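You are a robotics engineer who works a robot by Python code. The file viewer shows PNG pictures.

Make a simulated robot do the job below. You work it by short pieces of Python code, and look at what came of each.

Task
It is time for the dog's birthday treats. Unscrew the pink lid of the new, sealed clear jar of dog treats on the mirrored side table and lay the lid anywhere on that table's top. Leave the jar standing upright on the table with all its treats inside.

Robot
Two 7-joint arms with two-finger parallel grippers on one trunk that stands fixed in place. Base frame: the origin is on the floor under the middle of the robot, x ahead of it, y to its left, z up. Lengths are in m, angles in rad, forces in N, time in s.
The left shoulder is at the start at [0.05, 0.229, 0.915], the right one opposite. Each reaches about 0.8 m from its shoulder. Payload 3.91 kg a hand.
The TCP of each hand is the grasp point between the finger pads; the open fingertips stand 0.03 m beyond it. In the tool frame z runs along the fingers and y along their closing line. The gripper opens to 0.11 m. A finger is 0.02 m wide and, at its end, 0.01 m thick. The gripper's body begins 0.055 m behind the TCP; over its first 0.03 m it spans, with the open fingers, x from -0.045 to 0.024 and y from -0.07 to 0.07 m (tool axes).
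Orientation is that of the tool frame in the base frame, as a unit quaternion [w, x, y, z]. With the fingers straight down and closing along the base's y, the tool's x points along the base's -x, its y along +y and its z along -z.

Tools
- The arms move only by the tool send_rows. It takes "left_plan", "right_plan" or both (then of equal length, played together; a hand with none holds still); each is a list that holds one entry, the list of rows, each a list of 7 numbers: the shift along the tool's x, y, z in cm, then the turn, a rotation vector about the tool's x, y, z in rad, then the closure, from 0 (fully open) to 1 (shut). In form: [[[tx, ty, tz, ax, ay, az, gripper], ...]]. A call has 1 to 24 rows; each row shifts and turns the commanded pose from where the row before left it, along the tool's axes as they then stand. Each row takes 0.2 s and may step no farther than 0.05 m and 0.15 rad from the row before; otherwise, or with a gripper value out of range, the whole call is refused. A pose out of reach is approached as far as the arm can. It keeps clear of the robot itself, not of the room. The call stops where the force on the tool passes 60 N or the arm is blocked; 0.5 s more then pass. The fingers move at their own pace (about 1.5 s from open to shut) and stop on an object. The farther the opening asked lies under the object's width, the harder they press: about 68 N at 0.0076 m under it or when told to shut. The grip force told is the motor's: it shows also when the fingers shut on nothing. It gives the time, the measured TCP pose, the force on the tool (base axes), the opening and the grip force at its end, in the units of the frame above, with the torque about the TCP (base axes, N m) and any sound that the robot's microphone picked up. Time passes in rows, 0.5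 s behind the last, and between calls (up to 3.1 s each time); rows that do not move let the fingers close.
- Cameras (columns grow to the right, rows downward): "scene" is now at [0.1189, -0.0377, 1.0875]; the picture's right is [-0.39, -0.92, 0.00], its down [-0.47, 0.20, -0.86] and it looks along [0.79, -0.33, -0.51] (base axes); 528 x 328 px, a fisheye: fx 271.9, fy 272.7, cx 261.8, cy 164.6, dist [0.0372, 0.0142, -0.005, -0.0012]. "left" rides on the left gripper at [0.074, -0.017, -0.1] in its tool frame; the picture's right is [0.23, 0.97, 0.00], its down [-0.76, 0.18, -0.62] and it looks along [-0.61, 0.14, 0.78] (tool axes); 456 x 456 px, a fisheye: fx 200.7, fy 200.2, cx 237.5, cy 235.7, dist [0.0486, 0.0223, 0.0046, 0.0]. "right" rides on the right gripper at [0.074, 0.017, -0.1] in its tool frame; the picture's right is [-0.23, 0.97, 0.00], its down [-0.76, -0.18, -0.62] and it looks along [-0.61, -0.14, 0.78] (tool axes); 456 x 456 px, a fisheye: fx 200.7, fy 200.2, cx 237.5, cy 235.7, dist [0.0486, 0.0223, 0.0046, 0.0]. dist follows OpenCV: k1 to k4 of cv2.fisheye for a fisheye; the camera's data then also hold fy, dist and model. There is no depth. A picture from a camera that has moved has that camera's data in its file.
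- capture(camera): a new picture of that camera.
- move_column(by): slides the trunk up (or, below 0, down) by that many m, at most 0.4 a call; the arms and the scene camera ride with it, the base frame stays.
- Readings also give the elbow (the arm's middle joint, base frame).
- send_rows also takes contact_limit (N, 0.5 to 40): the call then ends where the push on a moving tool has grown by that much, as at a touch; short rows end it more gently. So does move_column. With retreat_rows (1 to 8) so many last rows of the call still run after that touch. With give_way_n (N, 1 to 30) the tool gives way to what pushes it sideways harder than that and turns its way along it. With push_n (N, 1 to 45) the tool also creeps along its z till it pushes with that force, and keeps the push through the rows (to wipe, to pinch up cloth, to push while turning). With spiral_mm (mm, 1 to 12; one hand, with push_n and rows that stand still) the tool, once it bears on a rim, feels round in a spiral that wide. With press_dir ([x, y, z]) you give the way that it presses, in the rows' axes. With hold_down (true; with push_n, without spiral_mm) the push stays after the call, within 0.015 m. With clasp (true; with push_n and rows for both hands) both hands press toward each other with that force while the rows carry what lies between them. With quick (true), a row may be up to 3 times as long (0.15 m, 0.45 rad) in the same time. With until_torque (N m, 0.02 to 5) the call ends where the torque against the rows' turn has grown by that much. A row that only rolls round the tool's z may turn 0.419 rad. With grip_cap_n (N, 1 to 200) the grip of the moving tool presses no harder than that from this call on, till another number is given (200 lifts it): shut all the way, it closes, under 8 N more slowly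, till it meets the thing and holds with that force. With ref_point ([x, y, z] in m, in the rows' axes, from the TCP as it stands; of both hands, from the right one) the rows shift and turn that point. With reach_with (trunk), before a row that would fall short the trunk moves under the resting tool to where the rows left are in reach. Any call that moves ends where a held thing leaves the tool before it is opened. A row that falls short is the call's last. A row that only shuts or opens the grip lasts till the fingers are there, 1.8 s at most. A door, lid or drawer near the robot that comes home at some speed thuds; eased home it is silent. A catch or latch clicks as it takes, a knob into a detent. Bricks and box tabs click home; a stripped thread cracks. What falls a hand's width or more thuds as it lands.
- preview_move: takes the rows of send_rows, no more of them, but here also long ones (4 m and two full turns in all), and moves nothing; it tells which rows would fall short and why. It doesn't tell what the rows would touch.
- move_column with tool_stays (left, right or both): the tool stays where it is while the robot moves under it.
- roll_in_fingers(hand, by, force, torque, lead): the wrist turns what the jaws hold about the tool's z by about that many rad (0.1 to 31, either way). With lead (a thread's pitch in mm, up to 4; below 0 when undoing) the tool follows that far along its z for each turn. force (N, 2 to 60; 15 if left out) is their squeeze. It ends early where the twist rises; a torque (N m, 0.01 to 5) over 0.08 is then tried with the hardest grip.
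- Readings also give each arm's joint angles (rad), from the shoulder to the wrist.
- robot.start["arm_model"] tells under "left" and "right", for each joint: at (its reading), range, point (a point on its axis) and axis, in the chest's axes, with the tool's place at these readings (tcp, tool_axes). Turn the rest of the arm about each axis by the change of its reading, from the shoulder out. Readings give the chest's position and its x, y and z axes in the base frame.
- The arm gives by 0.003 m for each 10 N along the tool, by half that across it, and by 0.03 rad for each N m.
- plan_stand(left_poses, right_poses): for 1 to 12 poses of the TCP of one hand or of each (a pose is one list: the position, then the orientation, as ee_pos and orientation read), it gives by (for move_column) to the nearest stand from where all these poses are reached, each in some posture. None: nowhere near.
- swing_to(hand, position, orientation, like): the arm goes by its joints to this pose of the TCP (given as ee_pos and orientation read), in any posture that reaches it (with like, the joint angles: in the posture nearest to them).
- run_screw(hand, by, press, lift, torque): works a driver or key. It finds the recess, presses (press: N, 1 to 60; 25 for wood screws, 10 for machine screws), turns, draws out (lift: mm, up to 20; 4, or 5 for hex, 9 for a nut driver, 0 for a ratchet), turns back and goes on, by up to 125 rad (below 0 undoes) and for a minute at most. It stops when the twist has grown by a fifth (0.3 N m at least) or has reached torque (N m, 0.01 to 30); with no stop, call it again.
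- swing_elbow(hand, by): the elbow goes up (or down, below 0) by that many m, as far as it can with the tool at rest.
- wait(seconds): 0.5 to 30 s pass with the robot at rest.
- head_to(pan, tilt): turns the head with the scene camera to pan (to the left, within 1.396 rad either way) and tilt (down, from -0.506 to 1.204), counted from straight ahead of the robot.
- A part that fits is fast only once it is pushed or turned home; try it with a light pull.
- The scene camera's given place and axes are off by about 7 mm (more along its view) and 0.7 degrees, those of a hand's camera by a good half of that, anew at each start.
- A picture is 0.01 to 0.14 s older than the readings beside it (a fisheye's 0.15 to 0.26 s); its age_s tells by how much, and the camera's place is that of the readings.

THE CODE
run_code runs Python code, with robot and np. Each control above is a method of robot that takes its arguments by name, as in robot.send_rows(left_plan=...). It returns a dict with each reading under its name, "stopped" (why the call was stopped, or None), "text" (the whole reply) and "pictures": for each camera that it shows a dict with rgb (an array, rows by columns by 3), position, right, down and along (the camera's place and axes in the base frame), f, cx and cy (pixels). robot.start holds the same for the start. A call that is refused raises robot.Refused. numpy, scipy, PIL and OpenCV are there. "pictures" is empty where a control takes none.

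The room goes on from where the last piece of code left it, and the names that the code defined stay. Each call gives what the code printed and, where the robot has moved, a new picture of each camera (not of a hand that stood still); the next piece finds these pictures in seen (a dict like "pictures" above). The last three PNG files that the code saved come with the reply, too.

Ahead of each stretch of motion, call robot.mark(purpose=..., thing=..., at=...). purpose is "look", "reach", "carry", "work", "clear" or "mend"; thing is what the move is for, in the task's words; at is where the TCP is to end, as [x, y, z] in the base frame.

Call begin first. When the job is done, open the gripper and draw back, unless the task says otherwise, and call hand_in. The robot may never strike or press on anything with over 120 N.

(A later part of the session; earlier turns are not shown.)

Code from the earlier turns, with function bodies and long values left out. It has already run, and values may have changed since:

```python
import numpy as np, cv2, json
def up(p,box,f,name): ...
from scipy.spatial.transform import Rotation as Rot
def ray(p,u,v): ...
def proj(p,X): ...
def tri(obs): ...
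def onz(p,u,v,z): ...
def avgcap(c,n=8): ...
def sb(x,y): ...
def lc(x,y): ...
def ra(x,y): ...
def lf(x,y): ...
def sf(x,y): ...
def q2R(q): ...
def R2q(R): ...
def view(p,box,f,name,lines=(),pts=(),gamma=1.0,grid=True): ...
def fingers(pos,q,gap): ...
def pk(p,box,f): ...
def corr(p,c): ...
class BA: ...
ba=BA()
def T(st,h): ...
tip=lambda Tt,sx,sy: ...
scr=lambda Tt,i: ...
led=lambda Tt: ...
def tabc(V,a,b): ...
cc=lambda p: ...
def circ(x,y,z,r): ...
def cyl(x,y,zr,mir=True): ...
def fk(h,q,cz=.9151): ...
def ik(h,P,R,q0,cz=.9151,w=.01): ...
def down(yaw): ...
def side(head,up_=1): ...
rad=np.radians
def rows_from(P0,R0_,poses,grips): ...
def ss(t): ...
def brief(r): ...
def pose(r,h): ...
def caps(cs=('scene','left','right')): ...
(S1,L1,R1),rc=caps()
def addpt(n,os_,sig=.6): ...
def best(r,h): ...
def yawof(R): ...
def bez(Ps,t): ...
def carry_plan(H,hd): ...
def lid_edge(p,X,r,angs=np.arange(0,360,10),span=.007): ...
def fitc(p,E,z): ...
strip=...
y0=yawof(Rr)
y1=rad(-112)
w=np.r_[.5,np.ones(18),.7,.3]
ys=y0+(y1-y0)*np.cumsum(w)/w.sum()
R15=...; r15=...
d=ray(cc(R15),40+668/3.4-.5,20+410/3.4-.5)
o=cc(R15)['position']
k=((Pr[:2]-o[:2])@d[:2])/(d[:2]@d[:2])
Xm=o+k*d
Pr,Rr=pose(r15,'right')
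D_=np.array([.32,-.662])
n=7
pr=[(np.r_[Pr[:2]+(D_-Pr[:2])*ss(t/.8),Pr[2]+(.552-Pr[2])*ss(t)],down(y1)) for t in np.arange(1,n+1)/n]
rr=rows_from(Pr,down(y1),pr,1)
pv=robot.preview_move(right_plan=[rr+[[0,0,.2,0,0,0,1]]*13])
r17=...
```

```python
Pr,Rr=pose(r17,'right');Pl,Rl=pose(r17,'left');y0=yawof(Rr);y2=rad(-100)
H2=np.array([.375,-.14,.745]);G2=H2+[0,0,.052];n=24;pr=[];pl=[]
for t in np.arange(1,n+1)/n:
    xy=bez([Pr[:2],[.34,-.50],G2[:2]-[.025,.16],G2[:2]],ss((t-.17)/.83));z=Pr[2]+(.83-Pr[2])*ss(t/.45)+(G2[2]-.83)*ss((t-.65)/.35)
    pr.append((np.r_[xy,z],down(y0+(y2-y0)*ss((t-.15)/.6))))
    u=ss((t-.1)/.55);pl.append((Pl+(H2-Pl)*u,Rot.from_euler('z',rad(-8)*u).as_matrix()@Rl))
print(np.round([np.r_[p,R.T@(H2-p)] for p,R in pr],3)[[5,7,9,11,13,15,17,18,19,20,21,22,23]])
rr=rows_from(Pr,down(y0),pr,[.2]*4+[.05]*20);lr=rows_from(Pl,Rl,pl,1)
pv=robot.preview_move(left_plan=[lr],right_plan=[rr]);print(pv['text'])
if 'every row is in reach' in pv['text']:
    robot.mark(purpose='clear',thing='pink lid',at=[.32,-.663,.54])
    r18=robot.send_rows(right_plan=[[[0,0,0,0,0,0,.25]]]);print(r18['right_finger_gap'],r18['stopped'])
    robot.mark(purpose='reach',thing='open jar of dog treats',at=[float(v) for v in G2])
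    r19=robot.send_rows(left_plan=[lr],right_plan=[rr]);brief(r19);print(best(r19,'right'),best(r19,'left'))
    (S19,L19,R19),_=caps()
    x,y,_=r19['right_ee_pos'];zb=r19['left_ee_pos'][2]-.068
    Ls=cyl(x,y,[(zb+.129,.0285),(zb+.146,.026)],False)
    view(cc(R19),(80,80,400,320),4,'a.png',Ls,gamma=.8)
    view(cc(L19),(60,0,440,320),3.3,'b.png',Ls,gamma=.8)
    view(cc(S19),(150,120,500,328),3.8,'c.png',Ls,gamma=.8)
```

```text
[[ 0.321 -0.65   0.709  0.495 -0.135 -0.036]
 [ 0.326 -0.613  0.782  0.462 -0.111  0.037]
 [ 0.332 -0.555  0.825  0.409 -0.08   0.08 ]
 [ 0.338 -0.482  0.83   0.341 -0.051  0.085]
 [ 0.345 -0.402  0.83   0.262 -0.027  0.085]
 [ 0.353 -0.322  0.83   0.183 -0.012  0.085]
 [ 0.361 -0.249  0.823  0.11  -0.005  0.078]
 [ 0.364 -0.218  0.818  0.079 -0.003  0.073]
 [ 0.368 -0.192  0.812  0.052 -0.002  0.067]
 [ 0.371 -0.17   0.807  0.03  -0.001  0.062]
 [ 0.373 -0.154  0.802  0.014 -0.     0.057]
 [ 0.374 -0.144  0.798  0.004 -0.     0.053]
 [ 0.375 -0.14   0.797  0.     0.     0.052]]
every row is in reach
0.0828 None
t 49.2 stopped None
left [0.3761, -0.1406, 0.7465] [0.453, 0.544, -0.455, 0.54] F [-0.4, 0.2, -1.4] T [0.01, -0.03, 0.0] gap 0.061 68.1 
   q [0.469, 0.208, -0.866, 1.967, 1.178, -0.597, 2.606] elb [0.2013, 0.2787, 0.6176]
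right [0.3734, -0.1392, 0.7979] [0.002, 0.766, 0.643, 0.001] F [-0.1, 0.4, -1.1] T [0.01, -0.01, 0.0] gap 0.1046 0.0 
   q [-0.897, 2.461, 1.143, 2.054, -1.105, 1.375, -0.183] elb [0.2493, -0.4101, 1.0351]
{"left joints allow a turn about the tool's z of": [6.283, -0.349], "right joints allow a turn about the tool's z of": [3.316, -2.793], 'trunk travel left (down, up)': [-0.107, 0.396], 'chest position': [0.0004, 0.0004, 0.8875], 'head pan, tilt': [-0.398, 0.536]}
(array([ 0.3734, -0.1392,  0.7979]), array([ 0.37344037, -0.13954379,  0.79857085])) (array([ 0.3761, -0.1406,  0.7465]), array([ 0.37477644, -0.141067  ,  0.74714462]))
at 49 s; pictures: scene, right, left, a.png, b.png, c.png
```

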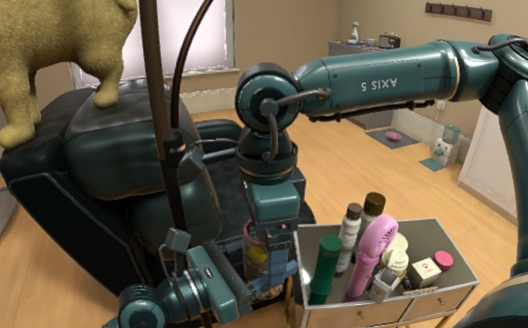

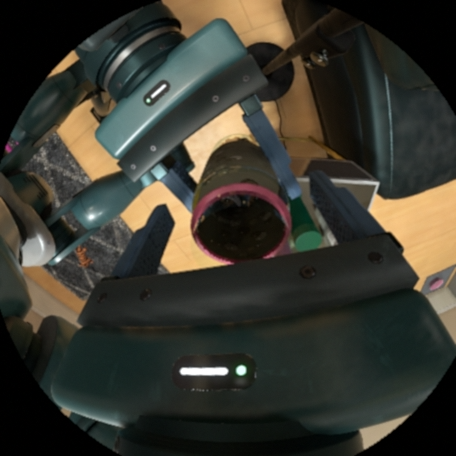

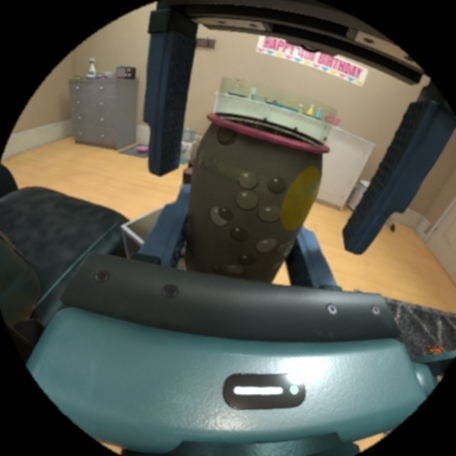

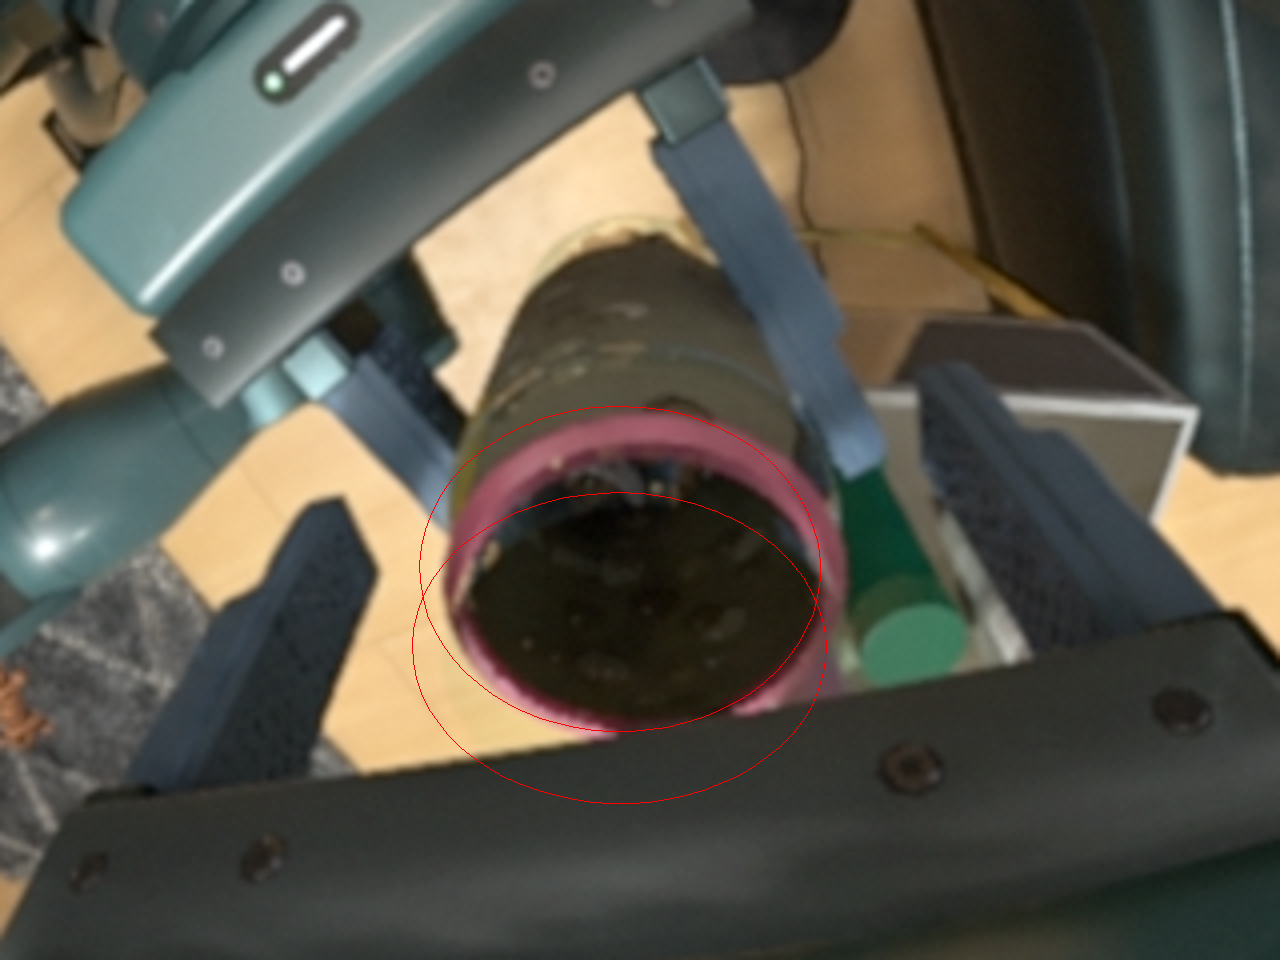

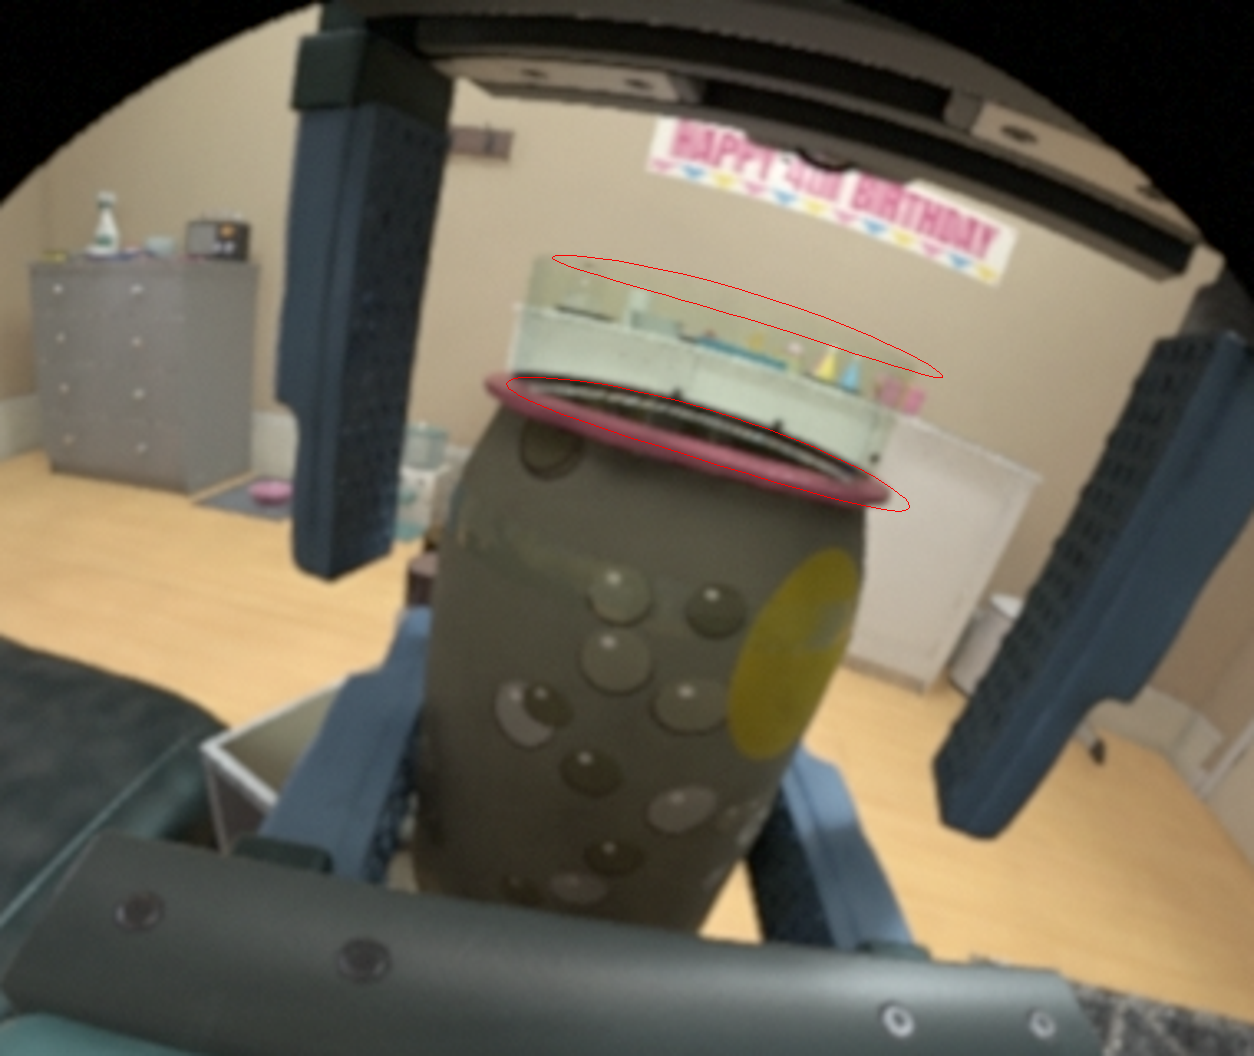

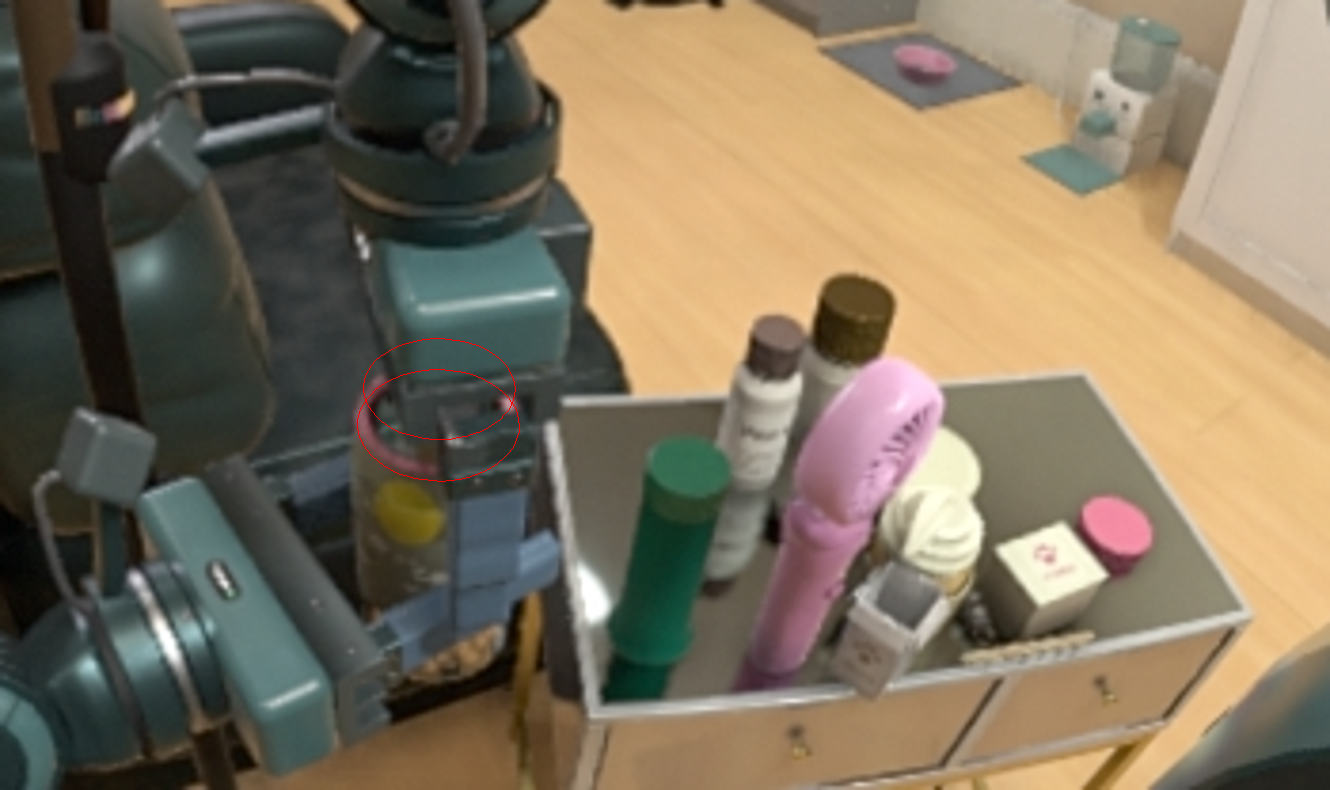

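```python
robot.mark(purpose='reach',thing='open jar of dog treats',at=[.376,-.14,.797])
r20=robot.send_rows(right_plan=[[[-.03,.29,.1,0,0,0,.2],[0,0,0,0,0,0,1]]]);brief(r20)
(S20,L20,R20),_=caps()
view(cc(R20),(80,80,400,320),4,'a.png',gamma=.8)
view(cc(L20),(60,0,440,320),3.3,'b.png',gamma=.8)
```

```text
t 50.6 stopped None
left [0.3765, -0.1406, 0.7464] [0.453, 0.546, -0.454, 0.539] F [2.3, -0.7, -2.6] T [0.02, 0.08, 0.02] gap 0.061 68.1 
   q [0.469, 0.208, -0.864, 1.965, 1.176, -0.599, 2.609] elb [0.2013, 0.2787, 0.6176]
right [0.3777, -0.1391, 0.7967] [0.0, 0.766, 0.643, -0.002] F [-2.5, 0.0, 0.2] T [-0.01, -0.03, -0.03] gap 0.0595 67.9 
   q [-0.902, 2.464, 1.14, 2.042, -1.103, 1.374, -0.194] elb [0.253, -0.4063, 1.0381]
{"right joints allow a turn about the tool's z of": [3.316, -2.793], 'trunk travel left (down, up)': [-0.107, 0.396], 'chest position': [0.0004, 0.0004, 0.8875], 'head pan, tilt': [-0.398, 0.536]}
at 51 s; pictures: scene, right, left, a.png, b.png
```

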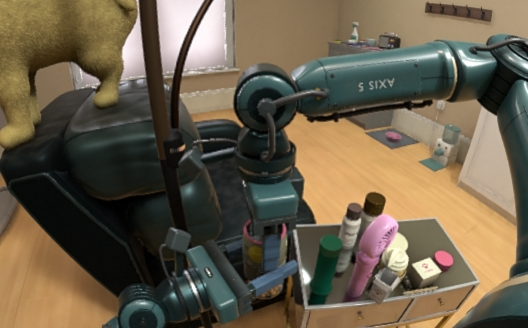

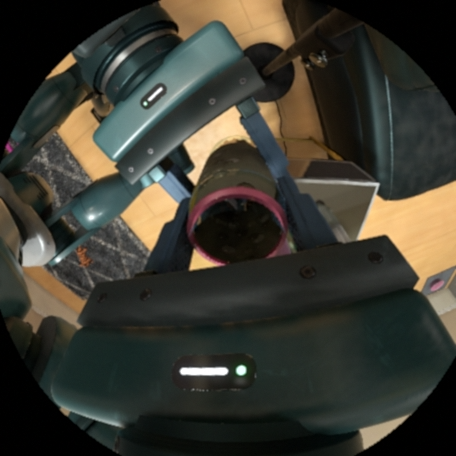

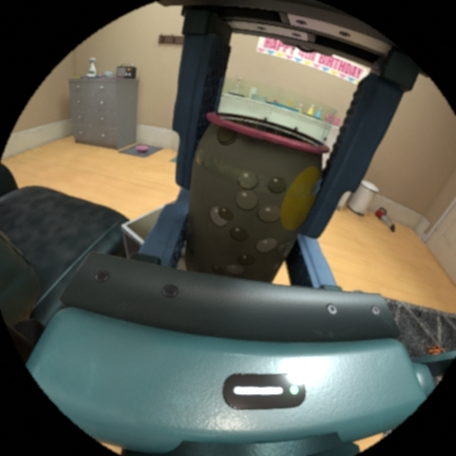

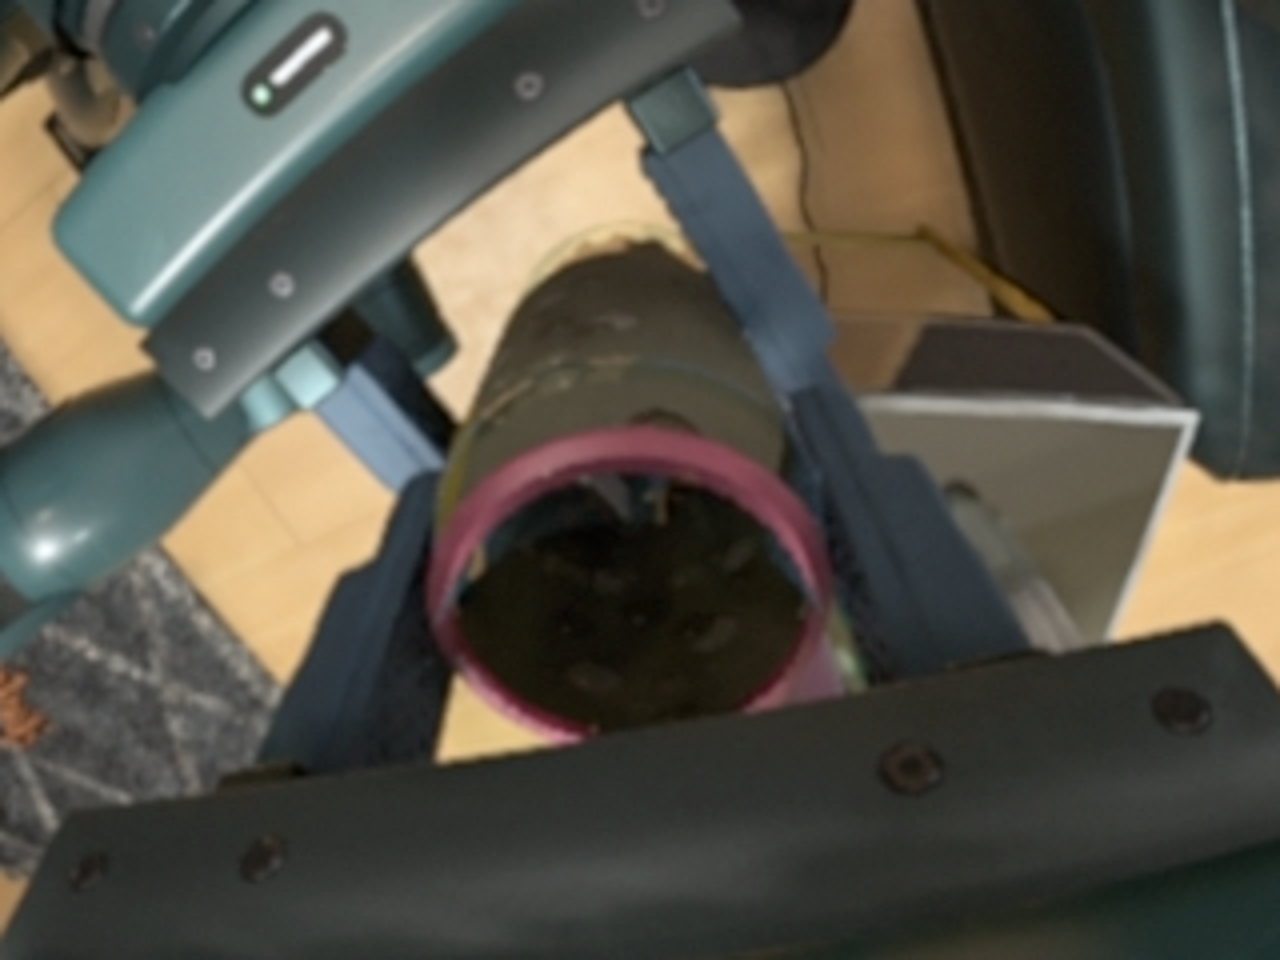

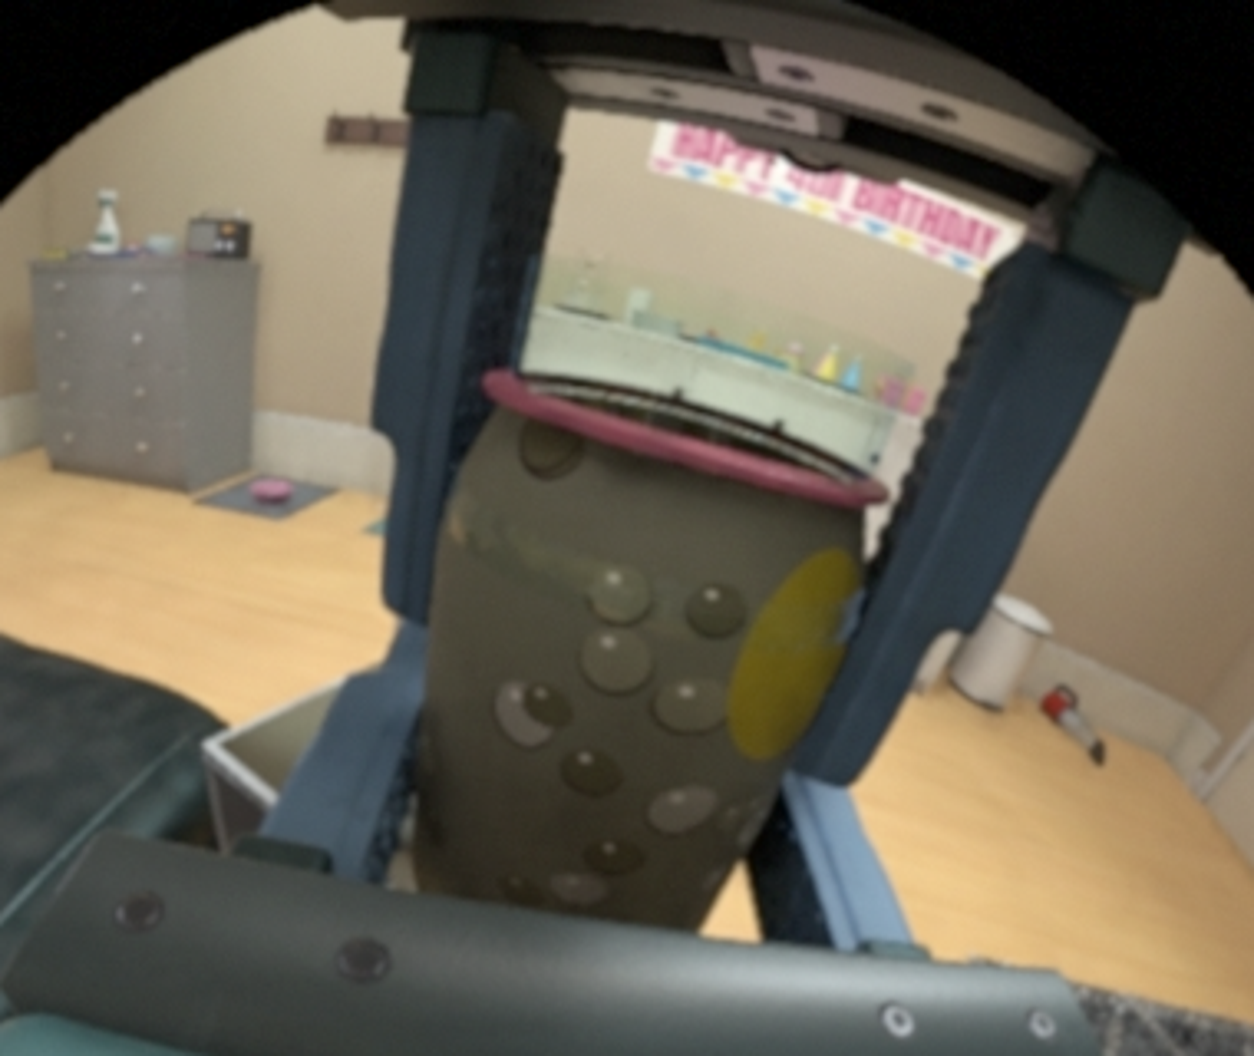

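```python
Pr,Rr=pose(r20,'right');Pl,Rl=pose(r20,'left');y0=yawof(Rr);E=np.array([.546,-.376]);n=24;pr=[];pl=[]
for t in np.arange(1,n+1)/n:
    xy=bez([Pr[:2],[.40,-.21],[.56,-.245],E],ss(t/.75));z=Pr[2]+(.641-Pr[2])*ss((t-.42)/.58)
    pr.append((np.r_[xy,z],Rot.from_euler('z',rad(5)*ss(t/.7)).as_matrix()@Rr))
    pl.append((Pl-.07*ss(t/.4)*Rl[:,2],Rl))
print([(round(np.hypot(*(p[:2]-[.427,-.310]))-.056,3),round(p[2]-.118,3)) for p,_ in pr][6:18])
print([np.round((l[1].T@(r[0]-l[0]))[1:],3) for l,r in zip(pl,pr)][:7])
rr=rows_from(Pr,Rr,pr,1);lr=rows_from(Pl,Rl,pl,0)
pv=robot.preview_move(left_plan=[lr],right_plan=[rr]);print(pv['text'])
rr2=[list(r) for r in rr];rr2[-1][2]+=2.2
pv2=robot.preview_move(left_plan=[lr],right_plan=[rr2]);print(pv2['text'])
if 'every row is in reach' in pv['text'] and 'every row is in reach' in pv2['text']:
    robot.mark(purpose='clear',thing='open jar of dog treats',at=[float(v) for v in pl[-1][0]])
    r21=robot.send_rows(left_plan=[[[0,0,0,0,0,0,.15]]]);brief(r21)
    (S21,L21,R21),_=caps()
    dif=np.abs(R21['rgb'][185:255,190:285].astype(float)-R20['rgb'][185:255,190:285]).mean();print('dif',dif)
    if r21['stopped'] is None and r21['right_finger_gap']>.058 and dif<15:
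        robot.mark(purpose='carry',thing='open jar of dog treats',at=[.546,-.376,.628])
        r22=robot.send_rows(left_plan=[lr],right_plan=[rr]);brief(r22)
        (S22,L22,R22),_=caps()
        x,y,z=r22['right_ee_pos'];zb=z-.118
        Ls=cyl(x,y,[(zb+.129,.0285),(zb,.03)],False)
        strip((R21,R22),(130,90,350,330),3.2,'a.png',gamma=.8)
        view(cc(L22),(130,100,290,270),6,'b.png',Ls,gamma=.8)
        view(cc(S22),(270,150,410,320),6,'c.png',Ls,gamma=.8)
```

```text
[(np.float64(0.051), np.float64(0.679)), (np.float64(0.04), np.float64(0.679)), (np.float64(0.033), np.float64(0.679)), (np.float64(0.033), np.float64(0.679)), (np.float64(0.038), np.float64(0.677)), (np.float64(0.046), np.float64(0.671)), (np.float64(0.054), np.float64(0.661)), (np.float64(0.062), np.float64(0.649)), (np.float64(0.069), np.float64(0.634)), (np.float64(0.075), np.float64(0.618)), (np.float64(0.079), np.float64(0.602)), (np.float64(0.08), np.float64(0.585))]
[array([-0.001,  0.002]), array([-0.003,  0.014]), array([-0.005,  0.031]), array([-0.011,  0.052]), array([-0.019,  0.077]), array([-0.031,  0.103]), array([-0.046,  0.129])]
every row is in reach
every row is in reach
t 51.4 stopped None
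left [0.3741, -0.1416, 0.7467] [0.453, 0.542, -0.455, 0.542] F [-0.5, -0.5, 0.4] T [-0.01, -0.02, -0.01] gap 0.0941 0.1 
   q [0.468, 0.211, -0.866, 1.969, 1.182, -0.592, 2.597] elb [0.1981, 0.2809, 0.6193]
right [0.3782, -0.1392, 0.7965] [0.0, 0.766, 0.643, -0.002] F [-0.6, -0.3, 0.8] T [0.0, -0.03, 0.02] gap 0.0595 66.9 
   q [-0.902, 2.464, 1.138, 2.04, -1.103, 1.374, -0.195] elb [0.2555, -0.4091, 1.0366]
{"left joints allow a turn about the tool's z of": [6.283, -0.349], 'trunk travel left (down, up)': [-0.107, 0.396], 'chest position': [0.0004, 0.0004, 0.8875], 'head pan, tilt': [-0.398, 0.536]}
dif 6.114335839598997
t 56.6 stopped None
left [0.3624, -0.0721, 0.7459] [0.452, 0.542, -0.455, 0.542] F [0.1, -1.1, -0.3] T [0.03, -0.01, -0.02] gap 0.1097 0.0 
   q [0.396, 0.421, -0.777, 2.122, 1.368, -0.593, 2.51] elb [0.1724, 0.3454, 0.6265]
right [0.5461, -0.3754, 0.6381] [0.003, 0.736, 0.677, -0.002] F [-0.8, 1.2, -0.4] T [0.0, 0.02, 0.04] gap 0.0595 67.6 
   q [-1.162, 2.454, 0.572, 1.241, -0.969, 1.045, -1.262] elb [0.2809, -0.4202, 0.972]
{"left joints allow a turn about the tool's z of": [6.283, -0.524], "right joints allow a turn about the tool's z of": [4.363, -1.745], 'trunk travel left (down, up)': [-0.107, 0.396], 'chest position': [0.0004, 0.0003, 0.8882], 'head pan, tilt': [-0.398, 0.536]}
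at 57 s; pictures: scene, right, left, a.png, b.png, c.png
```

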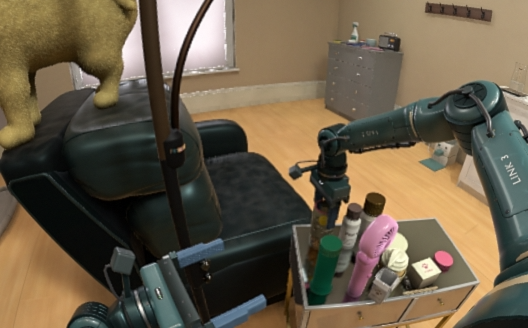

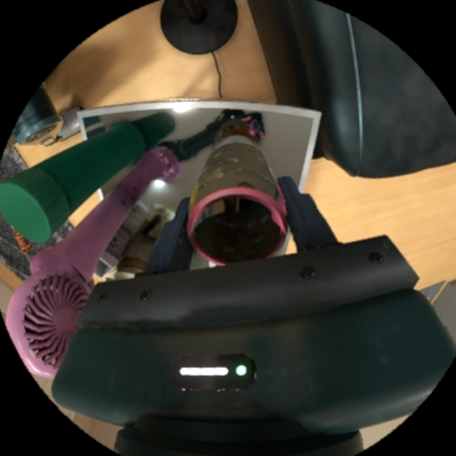

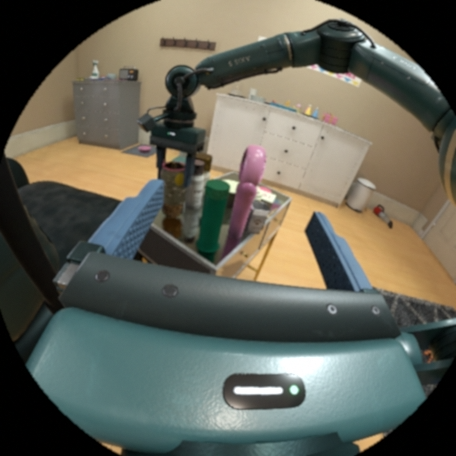

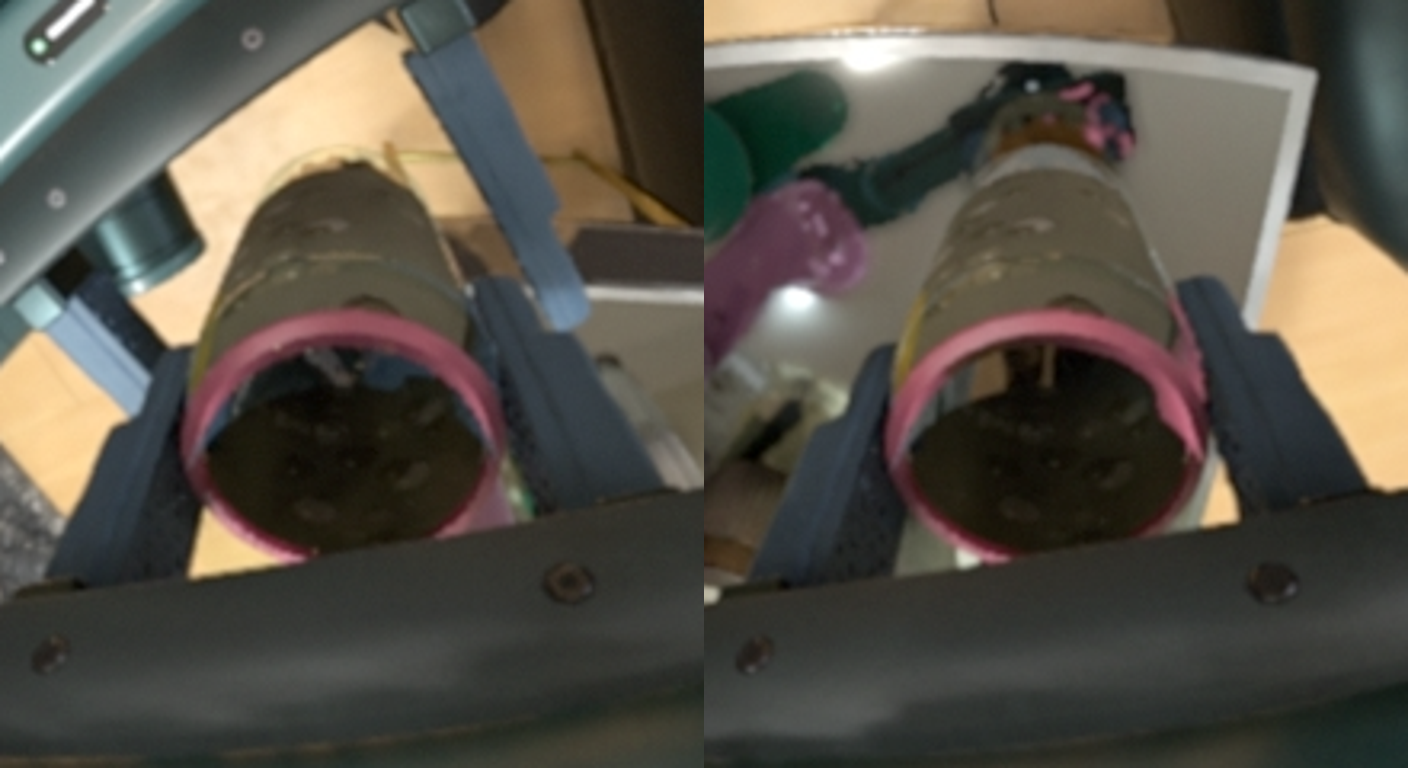

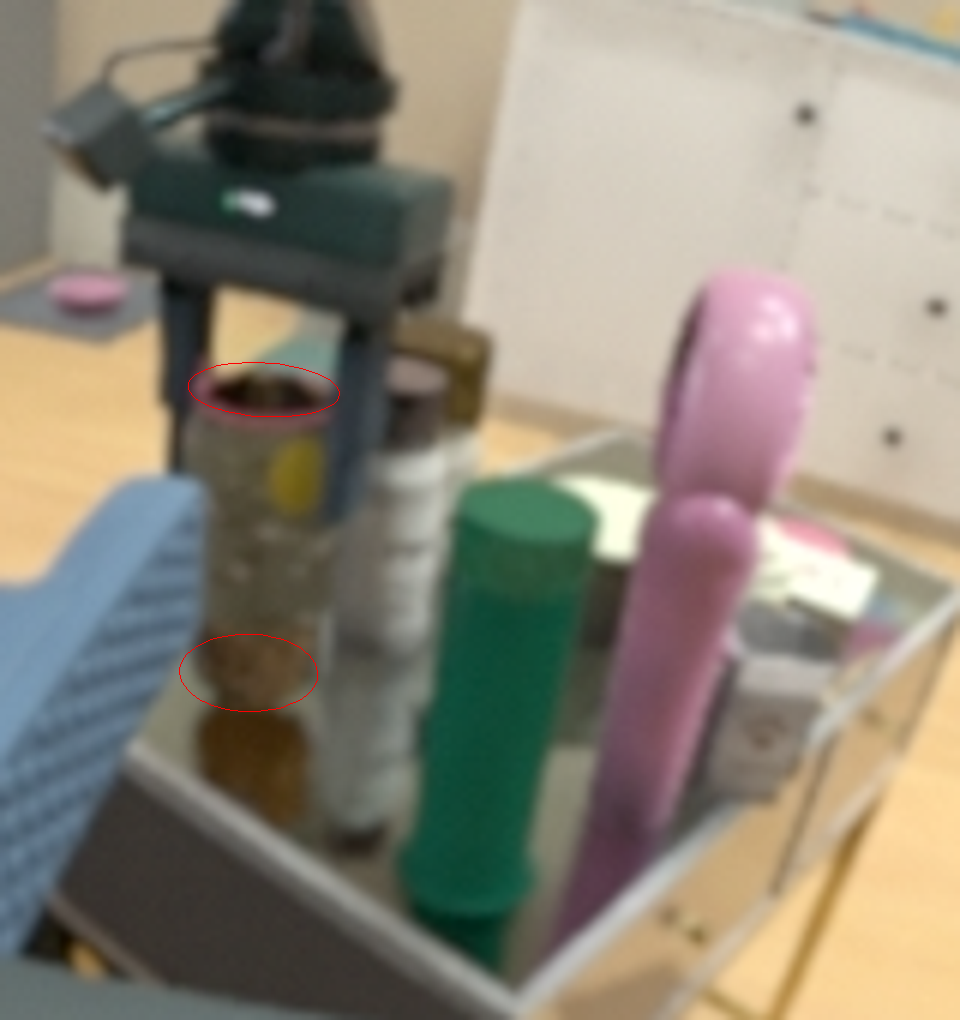

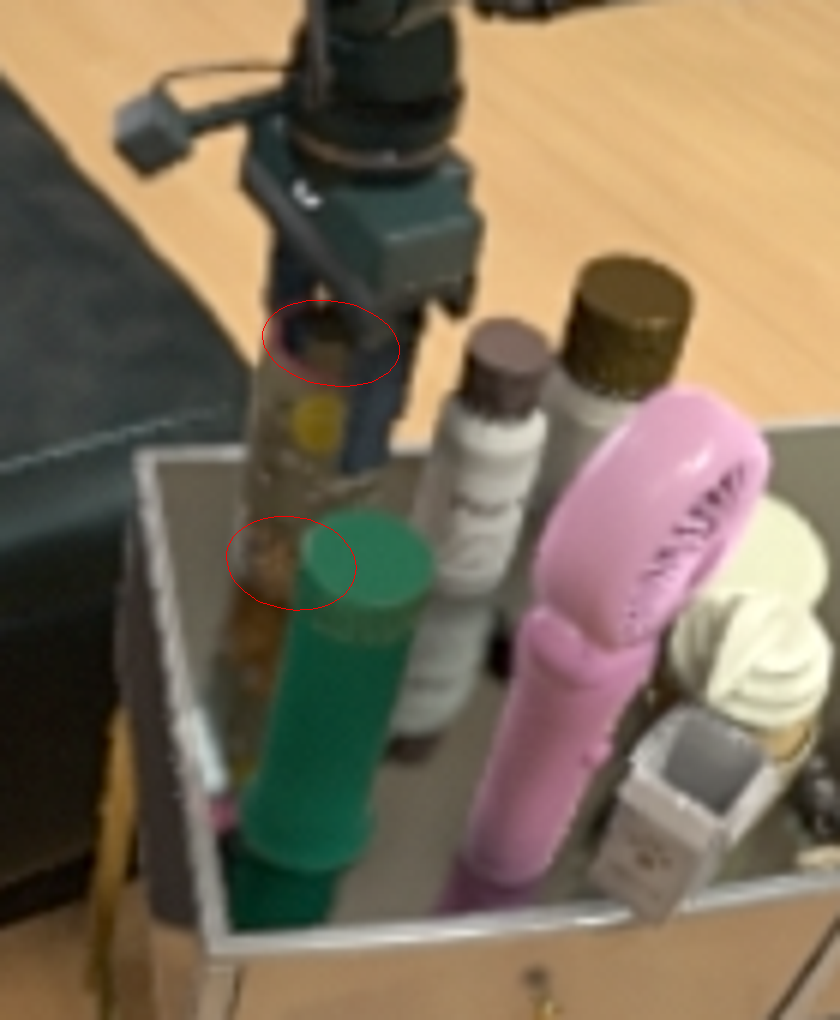

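```python
robot.mark(purpose='carry',thing='open jar of dog treats',at=[.546,-.376,.628])
r23=robot.send_rows(right_plan=[[[0,0,.2,0,0,0,1]]*9],contact_limit=3);brief(r23)
(S23,L23,R23),_=caps()
strip((R22,R23),(130,90,350,330),3.2,'a.png',gamma=.8)
view(cc(L23),(130,100,290,270),6,'b.png',gamma=.8)
```

```text
t 58.8 stopped stopped in row 8 (right hand): the force on the tool changed by as much as was asked; the commanded pose now lies on the row's line, as far along as the tool got
left [0.3624, -0.072, 0.7458] [0.453, 0.542, -0.456, 0.542] F [0.0, -0.7, -0.1] T [-0.01, 0.01, 0.0] gap 0.1097 0.1 
   q [0.396, 0.421, -0.777, 2.124, 1.365, -0.595, 2.513] elb [0.1764, 0.3439, 0.6266]
right [0.5444, -0.3759, 0.6254] [0.002, 0.736, 0.677, -0.001] F [0.7, 0.9, -0.3] T [0.04, 0.03, 0.02] gap 0.0595 68.4 
   q [-1.162, 2.485, 0.504, 1.239, -0.904, 0.993, -1.288] elb [0.2893, -0.4137, 0.9714]
{"right joints allow a turn about the tool's z of": [4.363, -1.571], 'trunk travel left (down, up)': [-0.106, 0.397], 'chest position': [0.0003, 0.0004, 0.8874], 'head pan, tilt': [-0.398, 0.536], 'stopped in row 8 (right hand)': "the force on the tool changed by as much as was asked; the commanded pose now lies on the row's line, as far along as the tool got"}
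at 59 s; pictures: scene, right, left, a.png, b.png
```

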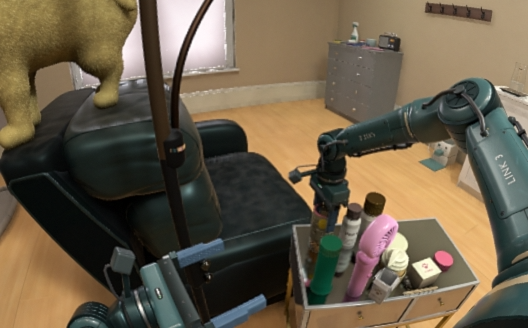

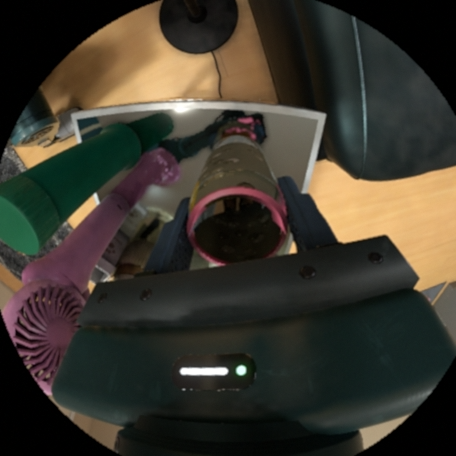

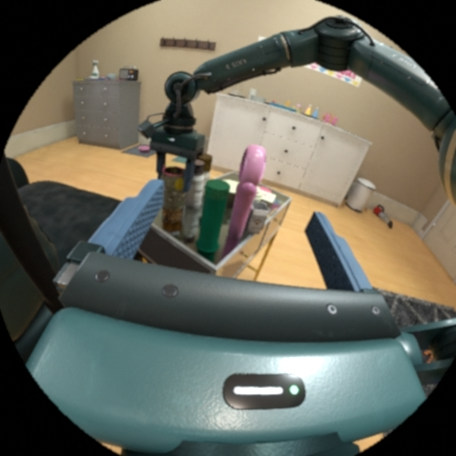

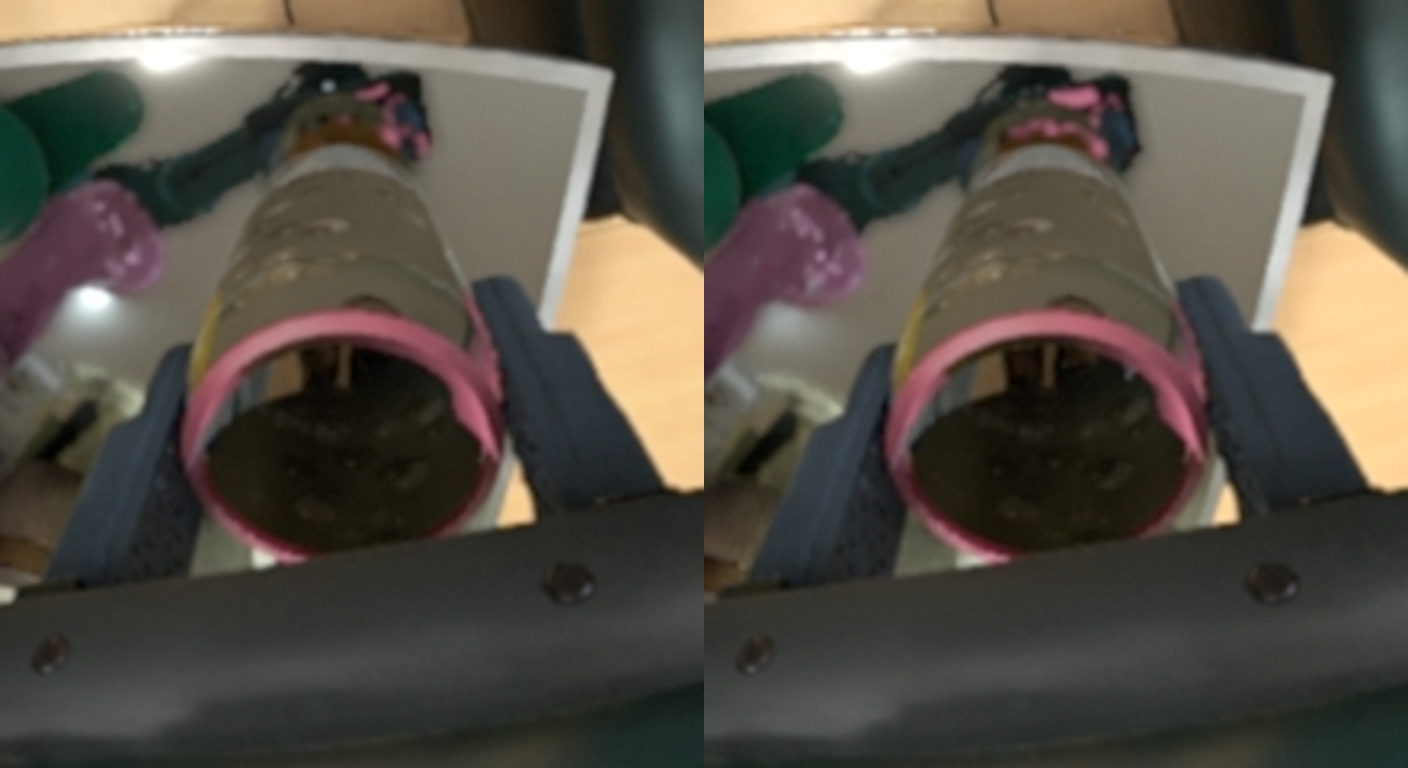

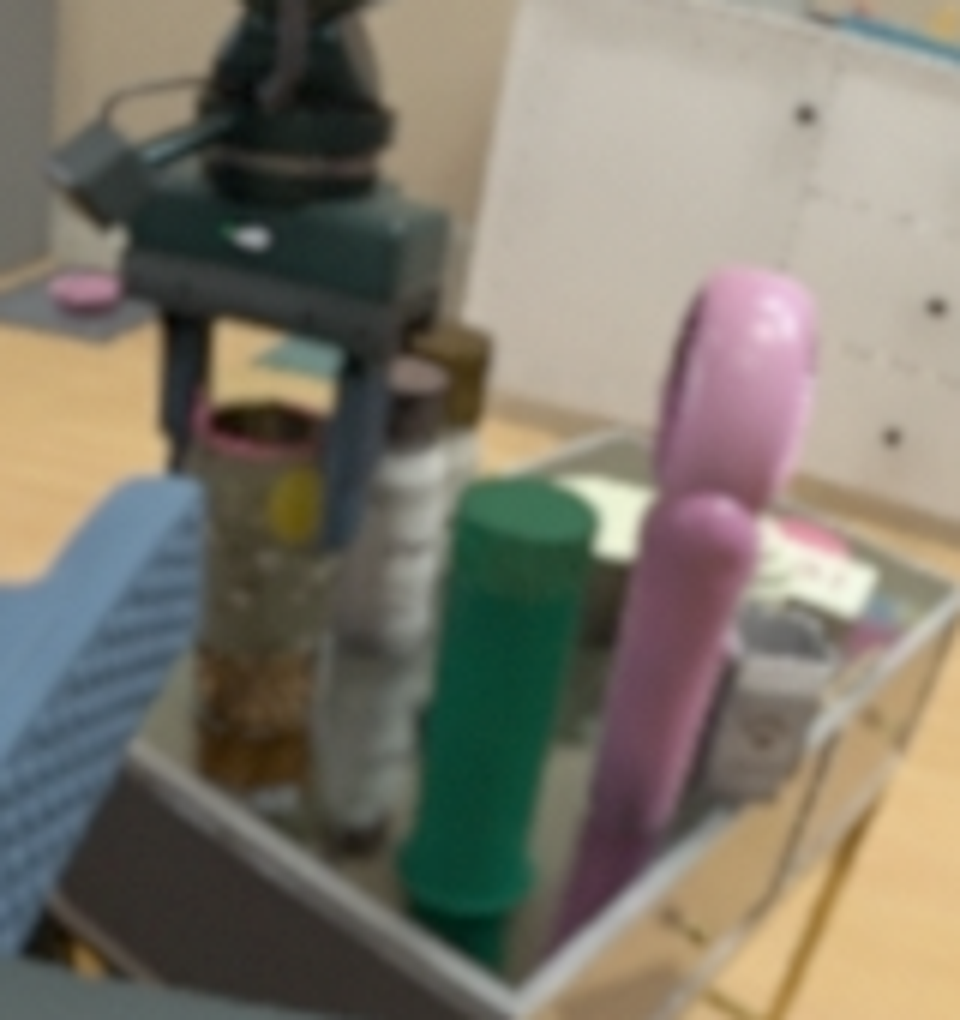

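```python
Pr,Rr=pose(r23,'right');E=np.array([.522,-.445,.81]);n=11
pr=[(np.r_[Pr[:2]+(E[:2]-Pr[:2])*ss((t-.45)/.55),Pr[2]+(E[2]-Pr[2])*ss(t)],Rr) for t in np.arange(1,n+1)/n]
rr=rows_from(Pr,Rr,pr,[.17]*6+[0]*5)
robot.mark(purpose='clear',thing='open jar of dog treats',at=[float(v) for v in E])
r24=robot.send_rows(right_plan=[[[0,0,0,0,0,0,.17]]]);print(r24['right_finger_gap'],r24['stopped'])
if r24['right_finger_gap']>.085:
    r25=robot.send_rows(right_plan=[rr]);brief(r25)
(S25,L25,R25),_=caps()
Ls=[circ(*ba.v[k],r_) for k,r_ in(('green',.023),('mauve',.018),('brown',.026))]+[[ba.v[k] for k in('box1','box2','box3','box4','box1')]]
strip((cc(S1),cc(S25)),(280,170,490,328),3.4,'a.png',lines=Ls,gamma=.8)
view(cc(R25),(60,20,380,290),4,'b.png',gamma=.8)
view(cc(L25),(130,100,310,280),6,'c.png',gamma=.8)
```

```text
0.0917 None
t 62.2 stopped None
left [0.3623, -0.072, 0.7458] [0.453, 0.542, -0.455, 0.542] F [-0.2, -0.1, 0.5] T [-0.02, -0.04, 0.03] gap 0.1097 0.0 
   q [0.396, 0.421, -0.777, 2.124, 1.365, -0.595, 2.513] elb [0.1764, 0.3439, 0.6266]
right [0.5236, -0.4446, 0.8125] [0.003, 0.736, 0.677, 0.0] F [0.0, -0.1, -0.8] T [-0.01, -0.03, 0.0] gap 0.11 0.1 
   q [-0.775, 2.381, 0.466, 1.155, -0.876, 1.405, -1.466] elb [0.2232, -0.4318, 1.0381]
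{"right joints allow a turn about the tool's z of": [4.538, -1.571], 'trunk travel left (down, up)': [-0.106, 0.397], 'chest position': [0.0003, 0.0004, 0.8874], 'head pan, tilt': [-0.398, 0.536]}
at 62 s; pictures: scene, right, a.png, b.png, c.png
```

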